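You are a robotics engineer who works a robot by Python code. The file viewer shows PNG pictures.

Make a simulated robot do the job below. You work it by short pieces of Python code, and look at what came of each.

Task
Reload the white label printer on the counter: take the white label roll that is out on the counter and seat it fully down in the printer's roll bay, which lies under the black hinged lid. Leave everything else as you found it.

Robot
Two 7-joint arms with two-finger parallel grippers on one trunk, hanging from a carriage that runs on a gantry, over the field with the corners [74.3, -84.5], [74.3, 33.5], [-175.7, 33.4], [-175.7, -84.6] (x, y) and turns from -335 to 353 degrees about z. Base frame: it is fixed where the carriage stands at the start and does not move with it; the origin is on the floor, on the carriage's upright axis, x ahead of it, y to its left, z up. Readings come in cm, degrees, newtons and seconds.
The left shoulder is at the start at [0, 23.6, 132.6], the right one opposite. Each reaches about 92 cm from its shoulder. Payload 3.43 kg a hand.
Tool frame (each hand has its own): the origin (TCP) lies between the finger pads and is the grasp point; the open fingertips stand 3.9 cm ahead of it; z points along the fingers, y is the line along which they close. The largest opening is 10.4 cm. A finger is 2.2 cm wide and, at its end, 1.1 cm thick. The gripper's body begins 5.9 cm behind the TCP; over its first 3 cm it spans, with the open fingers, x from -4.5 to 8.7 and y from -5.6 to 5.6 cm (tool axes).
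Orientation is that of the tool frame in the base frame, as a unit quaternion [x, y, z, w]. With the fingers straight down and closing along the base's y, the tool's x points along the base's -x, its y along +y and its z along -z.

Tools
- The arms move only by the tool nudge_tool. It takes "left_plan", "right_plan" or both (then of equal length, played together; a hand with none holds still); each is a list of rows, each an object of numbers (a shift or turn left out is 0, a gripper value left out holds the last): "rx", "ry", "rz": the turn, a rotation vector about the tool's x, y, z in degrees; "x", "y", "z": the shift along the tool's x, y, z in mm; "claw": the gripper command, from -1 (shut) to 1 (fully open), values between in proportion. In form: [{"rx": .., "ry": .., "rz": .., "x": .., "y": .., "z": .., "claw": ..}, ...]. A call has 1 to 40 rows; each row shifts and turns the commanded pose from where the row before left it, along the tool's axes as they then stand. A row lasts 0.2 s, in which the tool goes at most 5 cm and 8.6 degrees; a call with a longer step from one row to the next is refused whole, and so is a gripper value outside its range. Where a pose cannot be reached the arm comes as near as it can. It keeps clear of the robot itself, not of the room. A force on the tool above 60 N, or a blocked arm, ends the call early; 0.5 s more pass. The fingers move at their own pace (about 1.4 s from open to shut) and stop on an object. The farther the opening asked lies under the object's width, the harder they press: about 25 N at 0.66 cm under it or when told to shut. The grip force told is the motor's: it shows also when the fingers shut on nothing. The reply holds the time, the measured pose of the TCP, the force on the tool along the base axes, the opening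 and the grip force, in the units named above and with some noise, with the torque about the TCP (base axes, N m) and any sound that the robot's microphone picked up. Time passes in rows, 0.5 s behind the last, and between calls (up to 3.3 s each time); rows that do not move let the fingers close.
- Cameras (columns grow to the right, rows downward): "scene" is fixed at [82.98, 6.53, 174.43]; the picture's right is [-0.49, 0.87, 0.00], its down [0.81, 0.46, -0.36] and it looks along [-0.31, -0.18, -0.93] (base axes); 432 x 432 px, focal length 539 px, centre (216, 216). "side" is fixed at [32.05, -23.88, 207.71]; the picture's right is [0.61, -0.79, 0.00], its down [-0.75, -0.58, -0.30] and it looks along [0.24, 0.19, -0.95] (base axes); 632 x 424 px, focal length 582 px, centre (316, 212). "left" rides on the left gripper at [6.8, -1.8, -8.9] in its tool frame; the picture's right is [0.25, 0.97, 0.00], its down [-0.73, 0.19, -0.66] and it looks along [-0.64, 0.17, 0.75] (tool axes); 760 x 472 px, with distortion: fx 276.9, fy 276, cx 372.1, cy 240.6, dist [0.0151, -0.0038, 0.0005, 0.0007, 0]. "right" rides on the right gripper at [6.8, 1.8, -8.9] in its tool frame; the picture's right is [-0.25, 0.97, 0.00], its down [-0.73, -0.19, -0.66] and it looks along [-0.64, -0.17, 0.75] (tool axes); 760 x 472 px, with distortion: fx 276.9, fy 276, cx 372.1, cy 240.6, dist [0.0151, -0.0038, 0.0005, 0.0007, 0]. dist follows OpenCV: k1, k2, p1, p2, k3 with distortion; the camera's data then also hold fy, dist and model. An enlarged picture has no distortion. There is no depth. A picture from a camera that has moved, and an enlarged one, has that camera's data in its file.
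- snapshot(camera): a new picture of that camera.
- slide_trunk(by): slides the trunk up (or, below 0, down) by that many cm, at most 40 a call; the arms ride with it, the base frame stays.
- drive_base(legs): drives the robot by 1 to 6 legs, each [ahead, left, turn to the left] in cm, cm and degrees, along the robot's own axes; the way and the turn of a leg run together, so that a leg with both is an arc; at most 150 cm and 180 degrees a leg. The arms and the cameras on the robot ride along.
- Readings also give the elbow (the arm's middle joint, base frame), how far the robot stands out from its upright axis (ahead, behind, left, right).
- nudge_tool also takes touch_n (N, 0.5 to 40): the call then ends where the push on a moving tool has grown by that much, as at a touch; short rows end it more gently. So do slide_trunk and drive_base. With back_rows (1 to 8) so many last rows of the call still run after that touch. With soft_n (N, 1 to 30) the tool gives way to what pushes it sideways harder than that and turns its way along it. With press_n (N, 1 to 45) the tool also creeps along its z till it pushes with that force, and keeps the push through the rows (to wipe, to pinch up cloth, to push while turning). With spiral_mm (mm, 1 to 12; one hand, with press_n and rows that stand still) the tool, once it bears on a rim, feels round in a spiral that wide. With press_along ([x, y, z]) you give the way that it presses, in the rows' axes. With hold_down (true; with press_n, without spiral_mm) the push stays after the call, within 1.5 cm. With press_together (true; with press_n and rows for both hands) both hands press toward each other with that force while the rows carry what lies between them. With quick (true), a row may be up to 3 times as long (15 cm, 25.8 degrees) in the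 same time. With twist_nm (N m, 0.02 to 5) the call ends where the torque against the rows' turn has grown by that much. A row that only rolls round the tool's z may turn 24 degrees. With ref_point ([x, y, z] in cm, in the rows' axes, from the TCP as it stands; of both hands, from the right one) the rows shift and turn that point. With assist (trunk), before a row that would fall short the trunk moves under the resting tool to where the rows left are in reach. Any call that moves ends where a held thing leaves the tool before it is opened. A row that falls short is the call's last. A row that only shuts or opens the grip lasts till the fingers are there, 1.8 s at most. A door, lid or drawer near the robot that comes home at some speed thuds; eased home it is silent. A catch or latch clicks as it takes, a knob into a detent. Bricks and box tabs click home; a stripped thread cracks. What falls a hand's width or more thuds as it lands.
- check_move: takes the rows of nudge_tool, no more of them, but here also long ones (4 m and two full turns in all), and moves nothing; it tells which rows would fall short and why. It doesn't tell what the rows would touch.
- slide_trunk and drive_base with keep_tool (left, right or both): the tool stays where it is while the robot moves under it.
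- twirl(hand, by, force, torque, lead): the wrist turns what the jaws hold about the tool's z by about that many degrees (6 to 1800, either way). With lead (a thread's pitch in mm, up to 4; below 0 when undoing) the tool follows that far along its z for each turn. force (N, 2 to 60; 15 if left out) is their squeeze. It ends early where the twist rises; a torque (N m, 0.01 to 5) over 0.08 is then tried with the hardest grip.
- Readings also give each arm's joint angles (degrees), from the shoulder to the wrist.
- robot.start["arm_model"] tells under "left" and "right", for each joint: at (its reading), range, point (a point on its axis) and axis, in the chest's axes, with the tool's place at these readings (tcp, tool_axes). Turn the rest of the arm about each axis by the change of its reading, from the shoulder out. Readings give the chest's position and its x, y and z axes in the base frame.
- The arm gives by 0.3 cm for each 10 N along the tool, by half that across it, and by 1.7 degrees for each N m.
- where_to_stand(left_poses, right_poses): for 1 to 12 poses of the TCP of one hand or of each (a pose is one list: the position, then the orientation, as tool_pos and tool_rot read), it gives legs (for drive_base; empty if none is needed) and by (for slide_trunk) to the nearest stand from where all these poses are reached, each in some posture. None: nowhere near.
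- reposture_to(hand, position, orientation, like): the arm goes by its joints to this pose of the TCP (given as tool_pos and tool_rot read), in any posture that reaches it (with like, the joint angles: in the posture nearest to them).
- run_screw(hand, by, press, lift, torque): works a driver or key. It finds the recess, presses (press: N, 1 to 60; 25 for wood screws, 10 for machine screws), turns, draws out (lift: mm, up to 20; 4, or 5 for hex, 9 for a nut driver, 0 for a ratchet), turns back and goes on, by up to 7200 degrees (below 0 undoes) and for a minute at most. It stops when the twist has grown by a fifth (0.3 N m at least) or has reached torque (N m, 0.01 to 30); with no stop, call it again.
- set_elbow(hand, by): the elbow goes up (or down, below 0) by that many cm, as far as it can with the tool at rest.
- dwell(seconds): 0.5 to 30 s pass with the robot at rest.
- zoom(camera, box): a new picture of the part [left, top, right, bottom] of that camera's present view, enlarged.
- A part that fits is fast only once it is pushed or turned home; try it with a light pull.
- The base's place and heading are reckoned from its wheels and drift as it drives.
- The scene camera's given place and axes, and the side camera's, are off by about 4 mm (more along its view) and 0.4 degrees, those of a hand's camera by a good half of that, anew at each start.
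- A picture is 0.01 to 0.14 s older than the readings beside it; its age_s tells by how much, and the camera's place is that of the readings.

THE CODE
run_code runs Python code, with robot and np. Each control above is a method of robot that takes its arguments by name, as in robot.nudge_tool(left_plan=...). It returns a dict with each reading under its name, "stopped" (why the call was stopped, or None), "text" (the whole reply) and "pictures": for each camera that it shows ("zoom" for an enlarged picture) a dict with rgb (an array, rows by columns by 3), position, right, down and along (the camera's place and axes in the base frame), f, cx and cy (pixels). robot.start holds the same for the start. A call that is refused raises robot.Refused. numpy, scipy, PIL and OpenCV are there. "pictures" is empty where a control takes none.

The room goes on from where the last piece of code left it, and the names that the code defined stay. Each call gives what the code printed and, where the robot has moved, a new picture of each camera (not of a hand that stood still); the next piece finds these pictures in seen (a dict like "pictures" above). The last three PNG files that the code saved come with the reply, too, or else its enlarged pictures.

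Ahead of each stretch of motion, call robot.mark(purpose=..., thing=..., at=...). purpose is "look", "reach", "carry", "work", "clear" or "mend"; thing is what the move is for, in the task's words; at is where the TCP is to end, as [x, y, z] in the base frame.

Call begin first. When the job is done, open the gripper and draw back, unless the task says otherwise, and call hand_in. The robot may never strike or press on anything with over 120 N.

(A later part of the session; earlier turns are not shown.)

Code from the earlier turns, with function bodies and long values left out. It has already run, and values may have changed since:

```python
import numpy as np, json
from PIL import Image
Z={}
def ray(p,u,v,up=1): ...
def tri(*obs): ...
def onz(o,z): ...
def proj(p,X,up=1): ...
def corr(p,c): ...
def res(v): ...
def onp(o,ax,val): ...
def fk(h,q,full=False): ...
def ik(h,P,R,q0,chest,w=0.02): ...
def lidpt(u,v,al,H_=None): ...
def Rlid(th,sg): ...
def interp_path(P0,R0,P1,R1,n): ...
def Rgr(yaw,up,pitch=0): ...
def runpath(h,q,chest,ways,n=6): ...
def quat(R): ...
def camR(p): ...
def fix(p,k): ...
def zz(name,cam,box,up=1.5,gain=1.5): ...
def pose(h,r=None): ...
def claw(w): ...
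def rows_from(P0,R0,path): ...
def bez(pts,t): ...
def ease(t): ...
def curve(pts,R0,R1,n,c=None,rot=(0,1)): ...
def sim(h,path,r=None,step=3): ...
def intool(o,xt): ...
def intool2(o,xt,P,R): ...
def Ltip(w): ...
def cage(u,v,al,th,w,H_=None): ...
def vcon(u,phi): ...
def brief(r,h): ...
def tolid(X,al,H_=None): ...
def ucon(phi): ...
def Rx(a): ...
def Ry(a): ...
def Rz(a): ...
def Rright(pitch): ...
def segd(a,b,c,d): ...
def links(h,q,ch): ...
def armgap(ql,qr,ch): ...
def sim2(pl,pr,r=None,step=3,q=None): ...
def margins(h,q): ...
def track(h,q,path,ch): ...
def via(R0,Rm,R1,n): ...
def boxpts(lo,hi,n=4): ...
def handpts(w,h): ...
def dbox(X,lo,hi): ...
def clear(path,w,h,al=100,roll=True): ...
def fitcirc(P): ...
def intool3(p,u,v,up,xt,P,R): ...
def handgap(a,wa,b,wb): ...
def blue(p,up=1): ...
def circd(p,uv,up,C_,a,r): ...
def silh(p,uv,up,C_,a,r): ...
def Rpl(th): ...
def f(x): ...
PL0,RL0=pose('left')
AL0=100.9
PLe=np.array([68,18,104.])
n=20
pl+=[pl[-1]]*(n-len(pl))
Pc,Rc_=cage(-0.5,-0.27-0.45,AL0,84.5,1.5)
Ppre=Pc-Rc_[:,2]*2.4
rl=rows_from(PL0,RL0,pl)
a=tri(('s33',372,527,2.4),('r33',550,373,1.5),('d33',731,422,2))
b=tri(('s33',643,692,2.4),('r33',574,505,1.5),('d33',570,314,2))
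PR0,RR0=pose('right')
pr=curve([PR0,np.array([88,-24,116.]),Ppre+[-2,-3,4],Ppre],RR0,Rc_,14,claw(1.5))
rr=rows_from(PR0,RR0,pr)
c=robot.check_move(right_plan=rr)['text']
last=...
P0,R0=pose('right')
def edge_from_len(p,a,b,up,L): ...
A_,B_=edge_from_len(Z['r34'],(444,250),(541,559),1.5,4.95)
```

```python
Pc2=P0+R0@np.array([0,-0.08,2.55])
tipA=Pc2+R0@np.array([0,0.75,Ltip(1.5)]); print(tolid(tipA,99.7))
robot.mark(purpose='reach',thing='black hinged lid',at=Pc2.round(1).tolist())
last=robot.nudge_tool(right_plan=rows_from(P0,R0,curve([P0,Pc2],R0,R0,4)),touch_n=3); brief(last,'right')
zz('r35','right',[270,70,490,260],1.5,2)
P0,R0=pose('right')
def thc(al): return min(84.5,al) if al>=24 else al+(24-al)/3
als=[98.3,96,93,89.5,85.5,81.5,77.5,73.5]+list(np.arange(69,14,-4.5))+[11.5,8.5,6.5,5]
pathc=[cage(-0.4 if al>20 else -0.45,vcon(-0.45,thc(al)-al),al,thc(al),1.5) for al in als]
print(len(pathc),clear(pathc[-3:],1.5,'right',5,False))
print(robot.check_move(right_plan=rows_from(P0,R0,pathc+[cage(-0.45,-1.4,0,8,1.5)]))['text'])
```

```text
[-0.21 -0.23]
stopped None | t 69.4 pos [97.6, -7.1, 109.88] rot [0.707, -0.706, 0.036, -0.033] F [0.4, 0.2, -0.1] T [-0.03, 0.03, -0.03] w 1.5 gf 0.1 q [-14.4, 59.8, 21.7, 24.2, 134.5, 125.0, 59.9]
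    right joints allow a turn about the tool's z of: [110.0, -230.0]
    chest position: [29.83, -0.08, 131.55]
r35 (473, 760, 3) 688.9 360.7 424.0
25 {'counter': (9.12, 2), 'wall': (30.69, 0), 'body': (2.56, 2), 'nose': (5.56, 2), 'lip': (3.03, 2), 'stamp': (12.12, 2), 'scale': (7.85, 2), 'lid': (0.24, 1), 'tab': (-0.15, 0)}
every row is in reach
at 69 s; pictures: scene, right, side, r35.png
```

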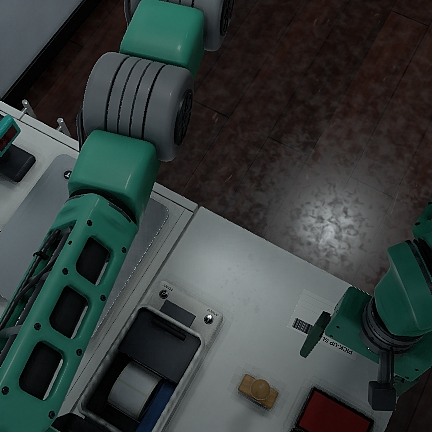

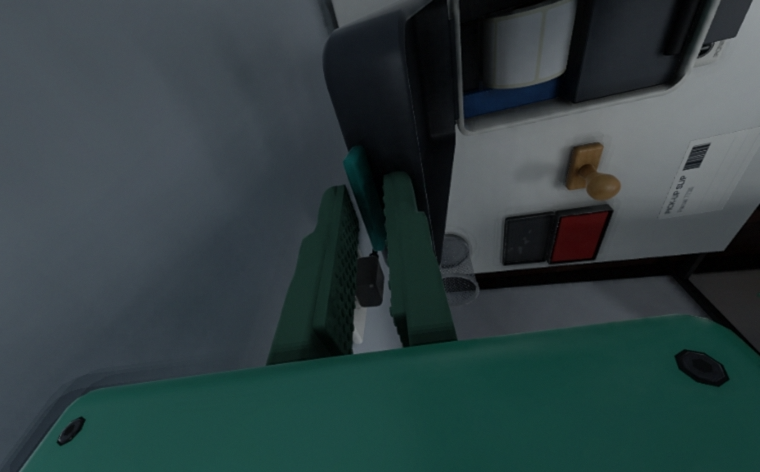

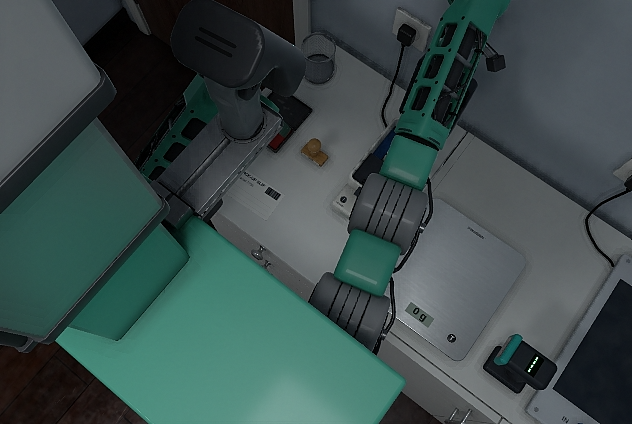

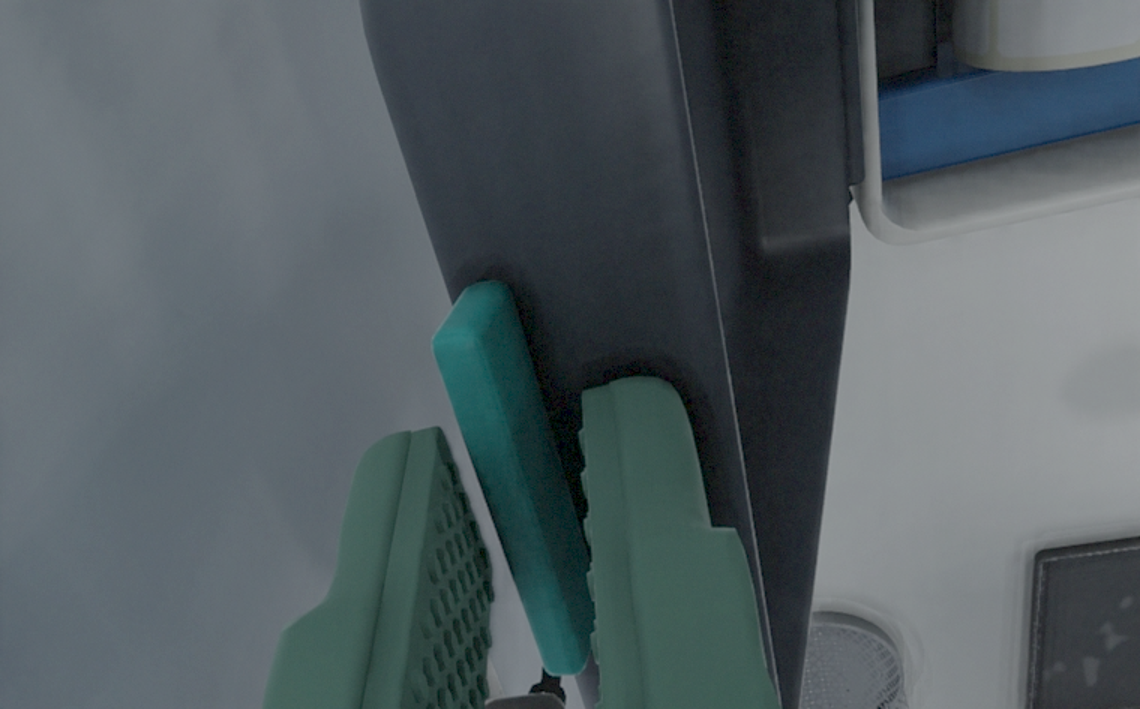

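```python
A_,B_=edge_from_len(Z['r35'],(432,342),(546,668),1.5,4.8); zt_=(R0.T@(A_-P0)); print(A_.round(2),zt_.round(2),'A tip',tolid(P0+R0@np.array([0,0.75,Ltip(1.5)]),99.7))
X=onp(('r35',432,342,1.5),1,-9.45); print((R0.T@(X-P0)).round(2))
if min(zt_[2],(R0.T@(X-P0))[2])<1.7:
    pathc=[cage(-0.36 if al>60 else (-0.38 if al>20 else -0.45),vcon(-0.45,thc(al)-al),al,thc(al),1.5) for al in als]
    robot.mark(purpose='work',thing='black hinged lid',at=pathc[-1][0].round(1).tolist())
    last=robot.nudge_tool(right_plan=rows_from(P0,R0,pathc)); brief(last,'right')
    zz('r36','right',[270,70,490,260],1.5,2)
    zz('s36','scene',[115,255,215,355],2)
```

```text
[ 98.29  -9.41 108.39] [ 2.3  -0.54  1.56] A tip [-0.4  -0.22]
[ 2.34 -0.52  1.46]
stopped None | t 74.9 pos [70.51, -7.12, 93.48] rot [-0.547, 0.548, -0.447, 0.448] F [-1.1, 1.0, -1.4] T [0.0, 0.0, 0.01] w 1.58 gf 0.9 q [-40.1, -36.0, 14.8, 109.6, 93.4, 47.4, 156.7]
    right joints allow a turn about the tool's z of: [10.0, -340.0]
    chest position: [29.86, -0.1, 132.06]
r36 (473, 760, 3) 688.9 360.7 424.0
s36 (432, 432, 3) 2330.3 436.3 -168.5
at 75 s; pictures: scene, right, side, r36.png, s36.png
```

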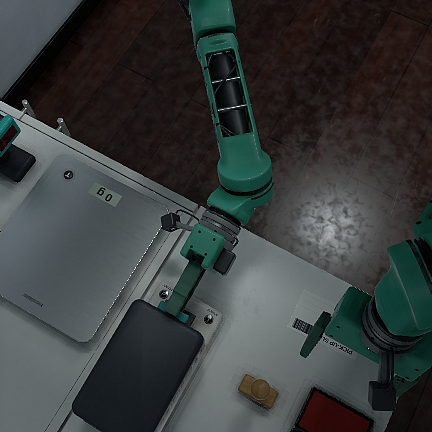

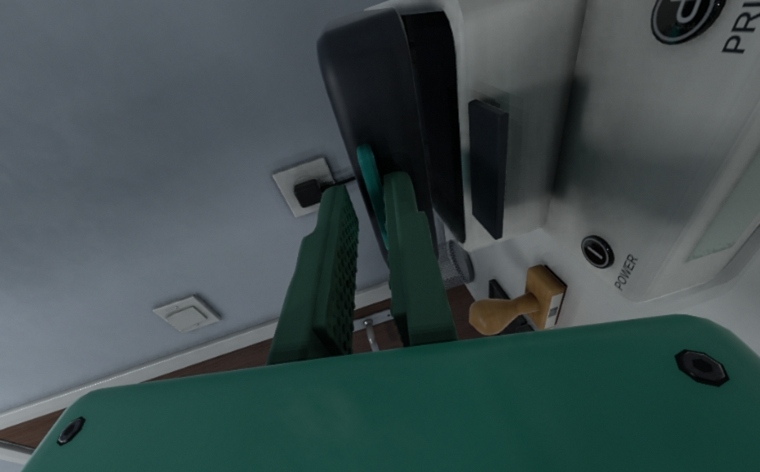

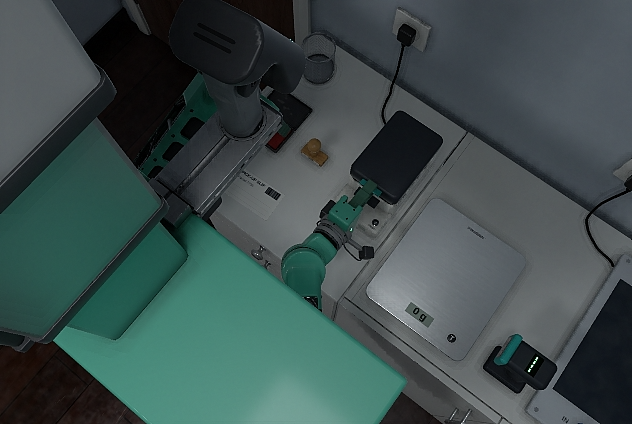

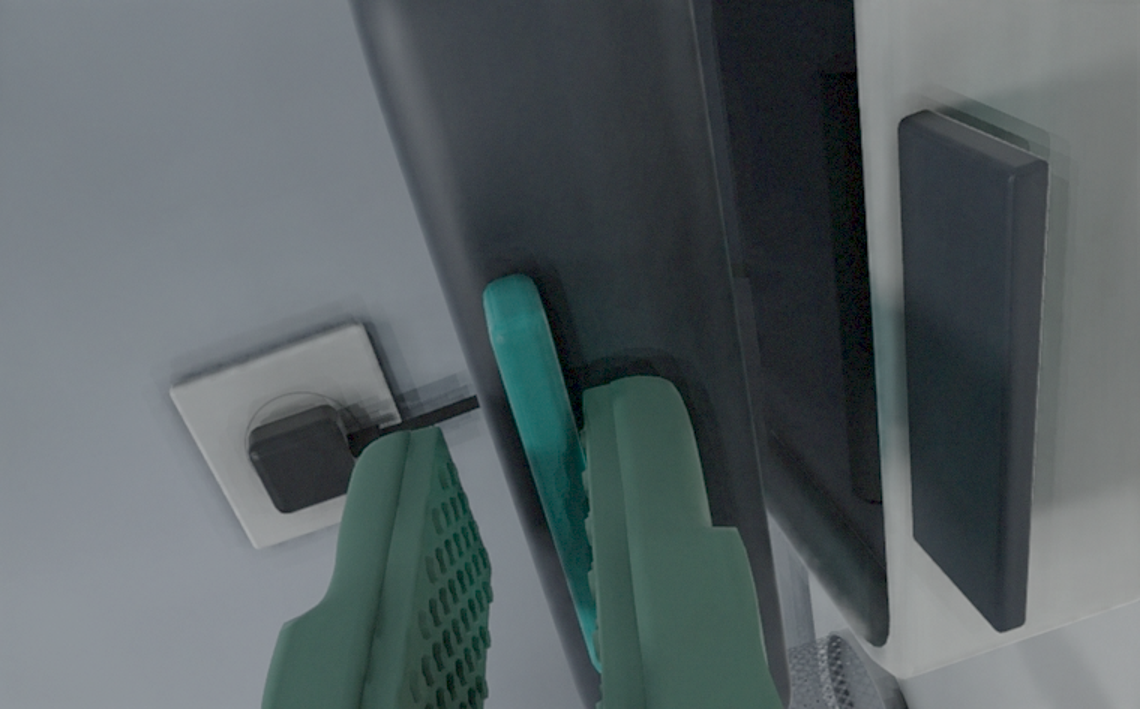

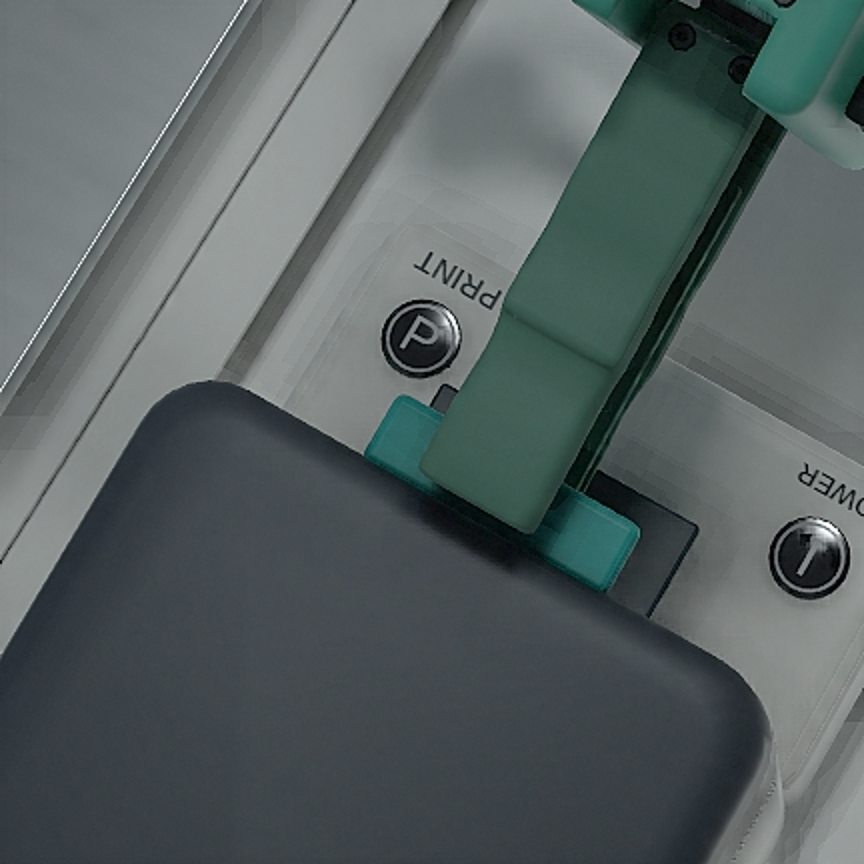

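```python
P0,R0=pose('right')
path=[cage(-0.45,vcon(-0.45,thc(al)-al),al,thc(al),1.5) for al in (4,3,2.1,1.4,0.8,0.3)]+[cage(-0.45,v,0,8,1.5) for v in (-0.42,-0.58,-0.72,-0.85)]
robot.mark(purpose='work',thing='black hinged lid',at=path[-1][0].round(1).tolist())
last=robot.nudge_tool(right_plan=rows_from(P0,R0,path),touch_n=5); brief(last,'right')
zz('r37','right',[270,70,490,260],1.5,2)
zz('s37','scene',[140,270,230,360],2)
zz('d37','side',[320,165,420,240],2)
```

```text
stopped None | t 77.2 pos [70.32, -7.24, 91.51] rot [0.533, -0.532, 0.466, -0.465] F [0.9, -0.2, 0.3] T [-0.01, 0.01, 0.03] w 1.54 gf 0.1 q [-40.7, -33.7, 11.1, 106.3, 82.5, 46.8, 168.2]
    right joints allow a turn about the tool's z of: [0.0, -360.0]
    chest position: [29.87, -0.11, 132.06]
    heard: click
r37 (473, 760, 3) 688.9 360.7 424.0
s37 (432, 432, 3) 2589.2 364.8 -259.2
d37 (424, 632, 3) 3292.9 10.7 265.7
at 77 s; pictures: scene, right, side, r37.png, s37.png, d37.png
```

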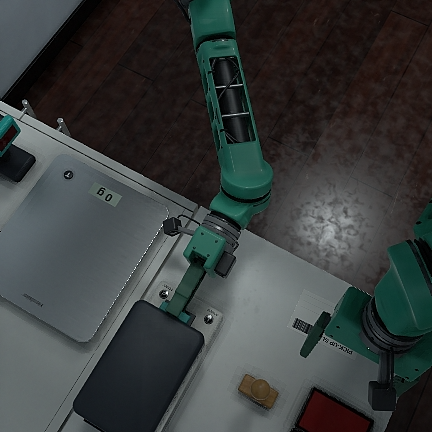

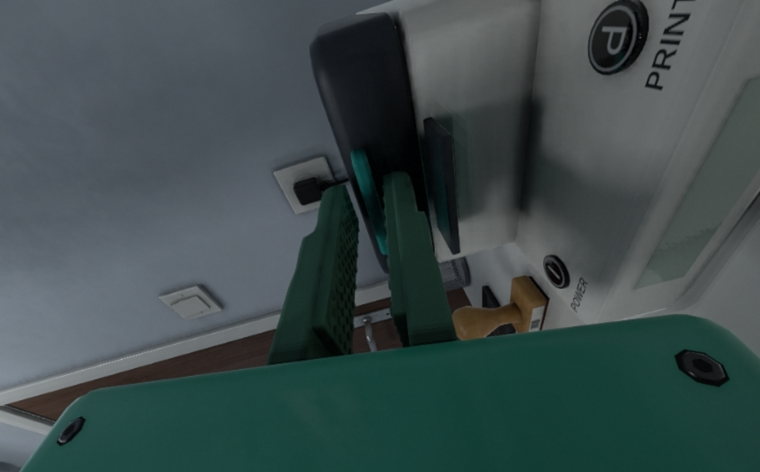

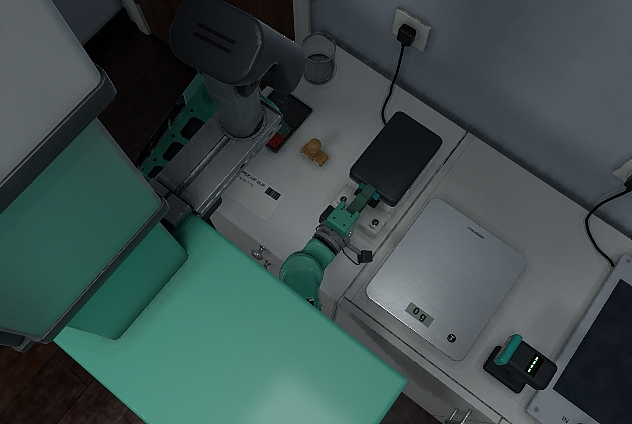

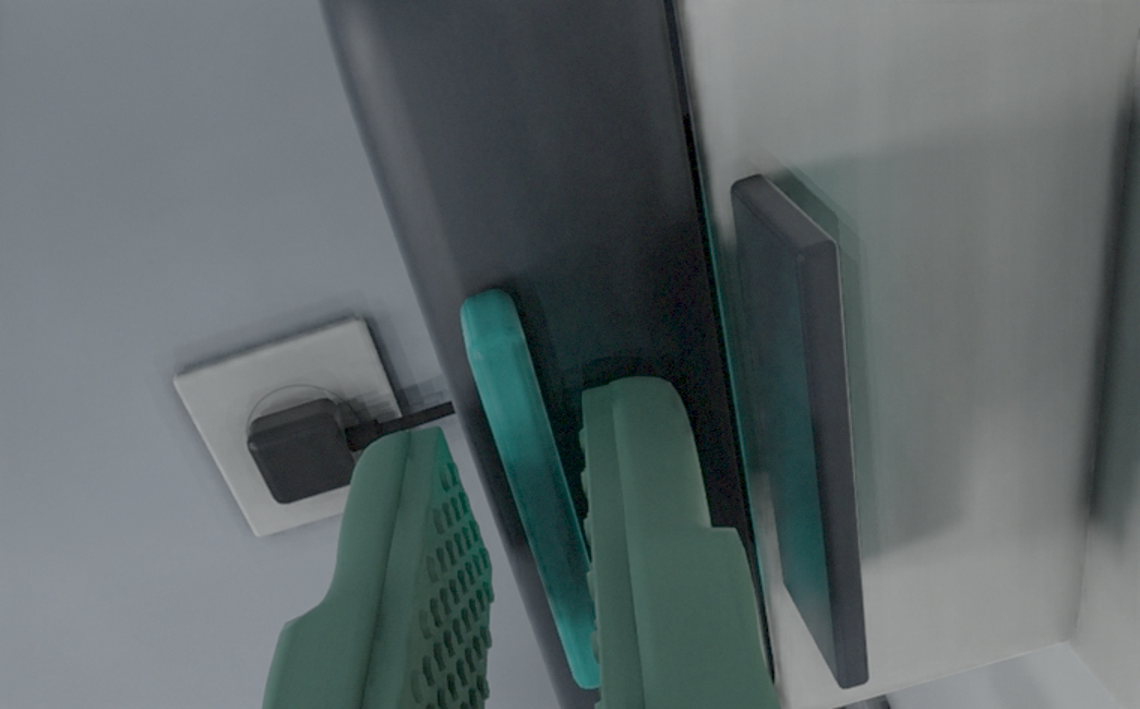

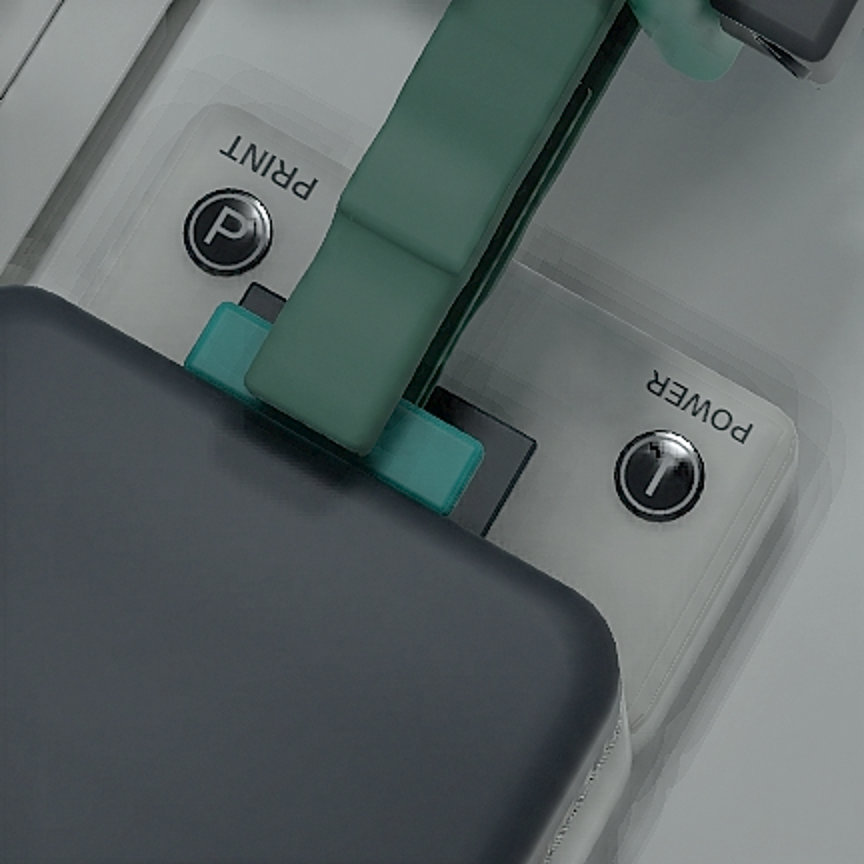

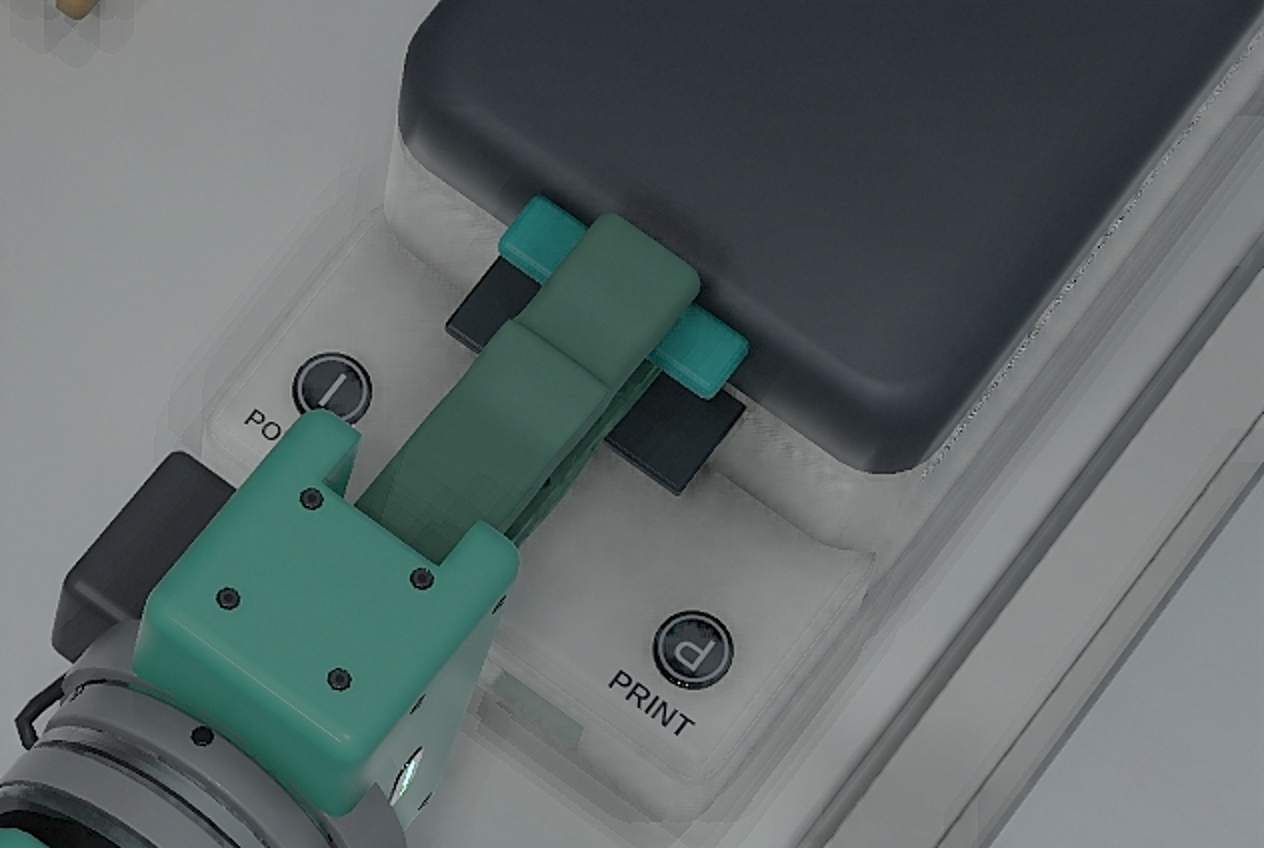

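```python
P0,R0=pose('right')
back=[(P0-R0[:,2]*d,Rlid(8+d*0.5,-1),None) for d in (0.7,1.8,3.2)]
Pe=np.array([60,-13,103.]); Re=Rlid(35,-1)
rest=curve([back[-1][0],back[-1][0]+[-4,0,3],Pe],back[-1][1],Re,9)
path=back+[(P,R,1.0 if i>=2 else None) for i,(P,R,_) in enumerate(rest)]
print(clear(path,[1.5]*5+[3,4.5,6,7.5,9,10.4,10.4],'right',0,False))
rr=rows_from(P0,R0,path)
c=robot.check_move(right_plan=rr)['text']; print(c)
if c.startswith('every row is in reach'):
    robot.mark(purpose='clear',thing='black hinged lid',at=Pe.tolist())
    last=robot.nudge_tool(right_plan=rr); brief(last,'right')
    zz('d38','side',[315,100,455,250],1.5)
    a=robot.start['pictures']['scene']['rgb']; b=robot.snapshot(camera='scene')['pictures']['scene']['rgb']
    a2=robot.start['pictures']['side']['rgb']; b2=robot.snapshot(camera='side')['pictures']['side']['rgb']
    Image.fromarray(np.hstack([a,b,np.clip(abs(a.astype(int)-b)*3,0,255).astype(np.uint8)])).save('cmp1.png')
    Image.fromarray(np.hstack([b2,np.clip(abs(a2.astype(int)-b2)*3,0,255).astype(np.uint8)])).save('cmp2.png')
```

```text
{'counter': (6.72, 0), 'wall': (32.09, 0), 'body': (1.36, 0), 'nose': (4.17, 0), 'lip': (1.08, 0), 'stamp': (11.87, 0), 'scale': (5.68, 0), 'lid': (0.8, 0), 'tab': (0.33, 0)}
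every row is in reach
stopped None | t 80.0 pos [60.0, -13.17, 102.87] rot [0.627, -0.627, 0.324, -0.329] F [-0.3, 0.1, 0.1] T [0.0, -0.01, -0.02] w 10.35 gf 0.1 q [-39.8, -62.9, 26.6, 140.9, 123.8, 73.0, 114.0]
    right joints allow a turn about the tool's z of: [60.0, -280.0]
    chest position: [29.86, -0.12, 132.06]
d38 (424, 632, 3) 1646.4 121.0 316.6
at 80 s; pictures: scene, right, side, d38.png, cmp1.png, cmp2.png
```

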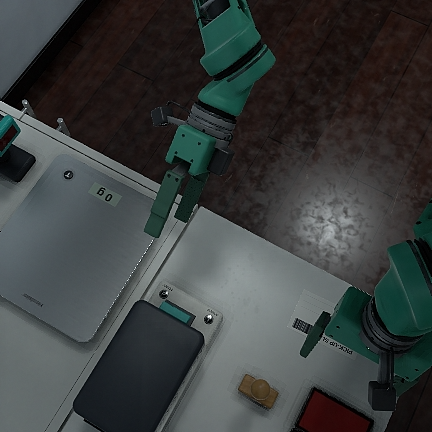

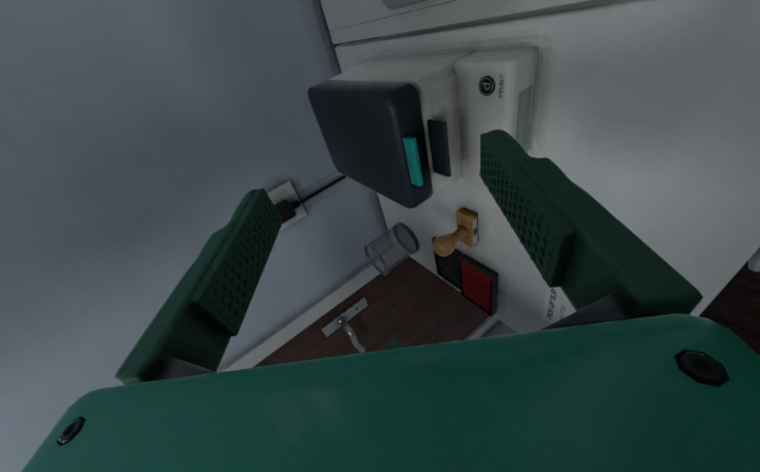

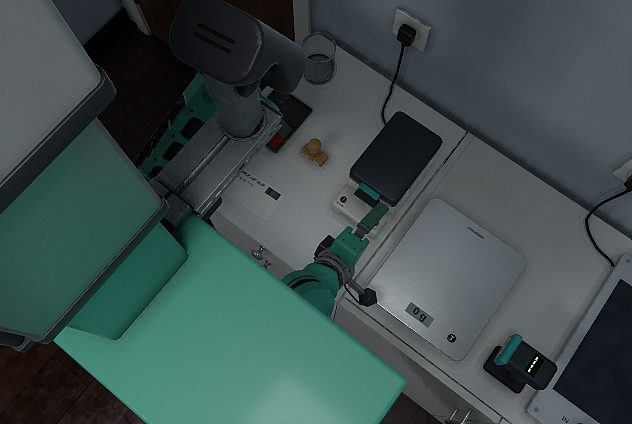

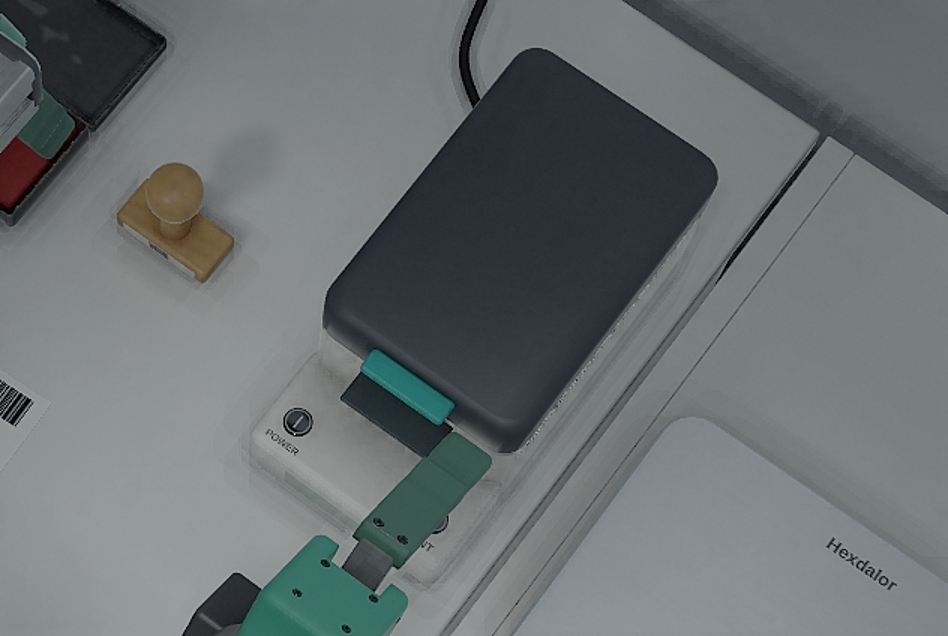

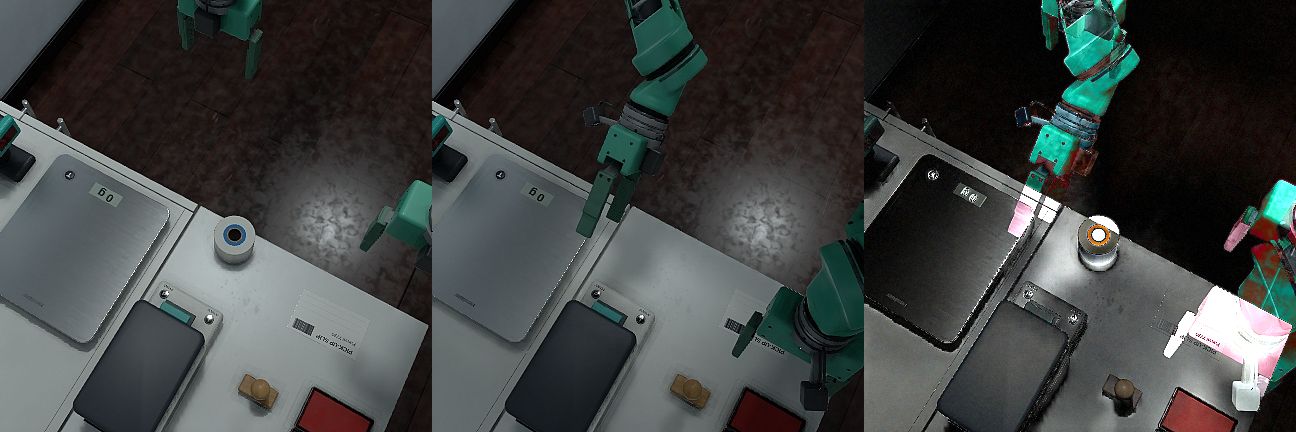

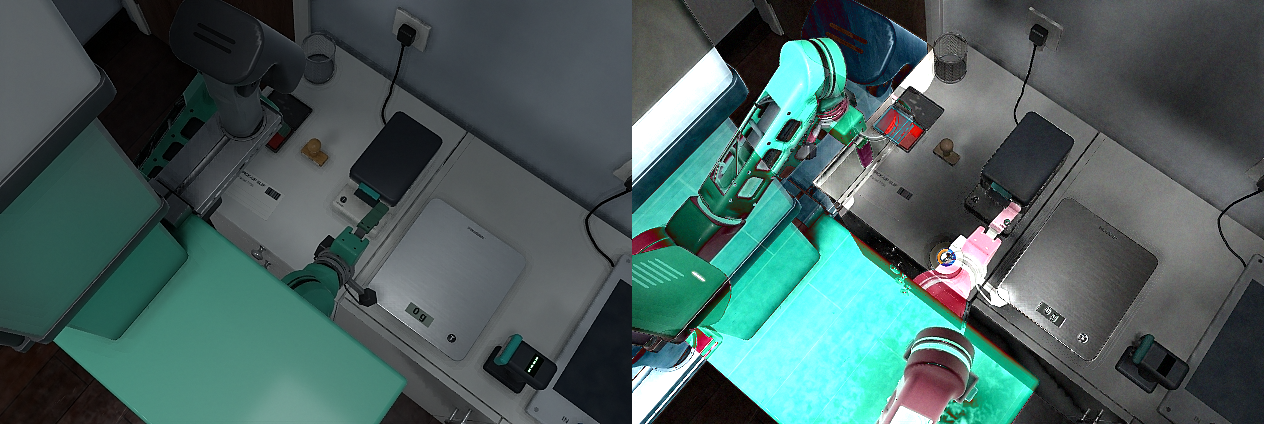

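Request:
hand_in()

```text
Handed in.
```

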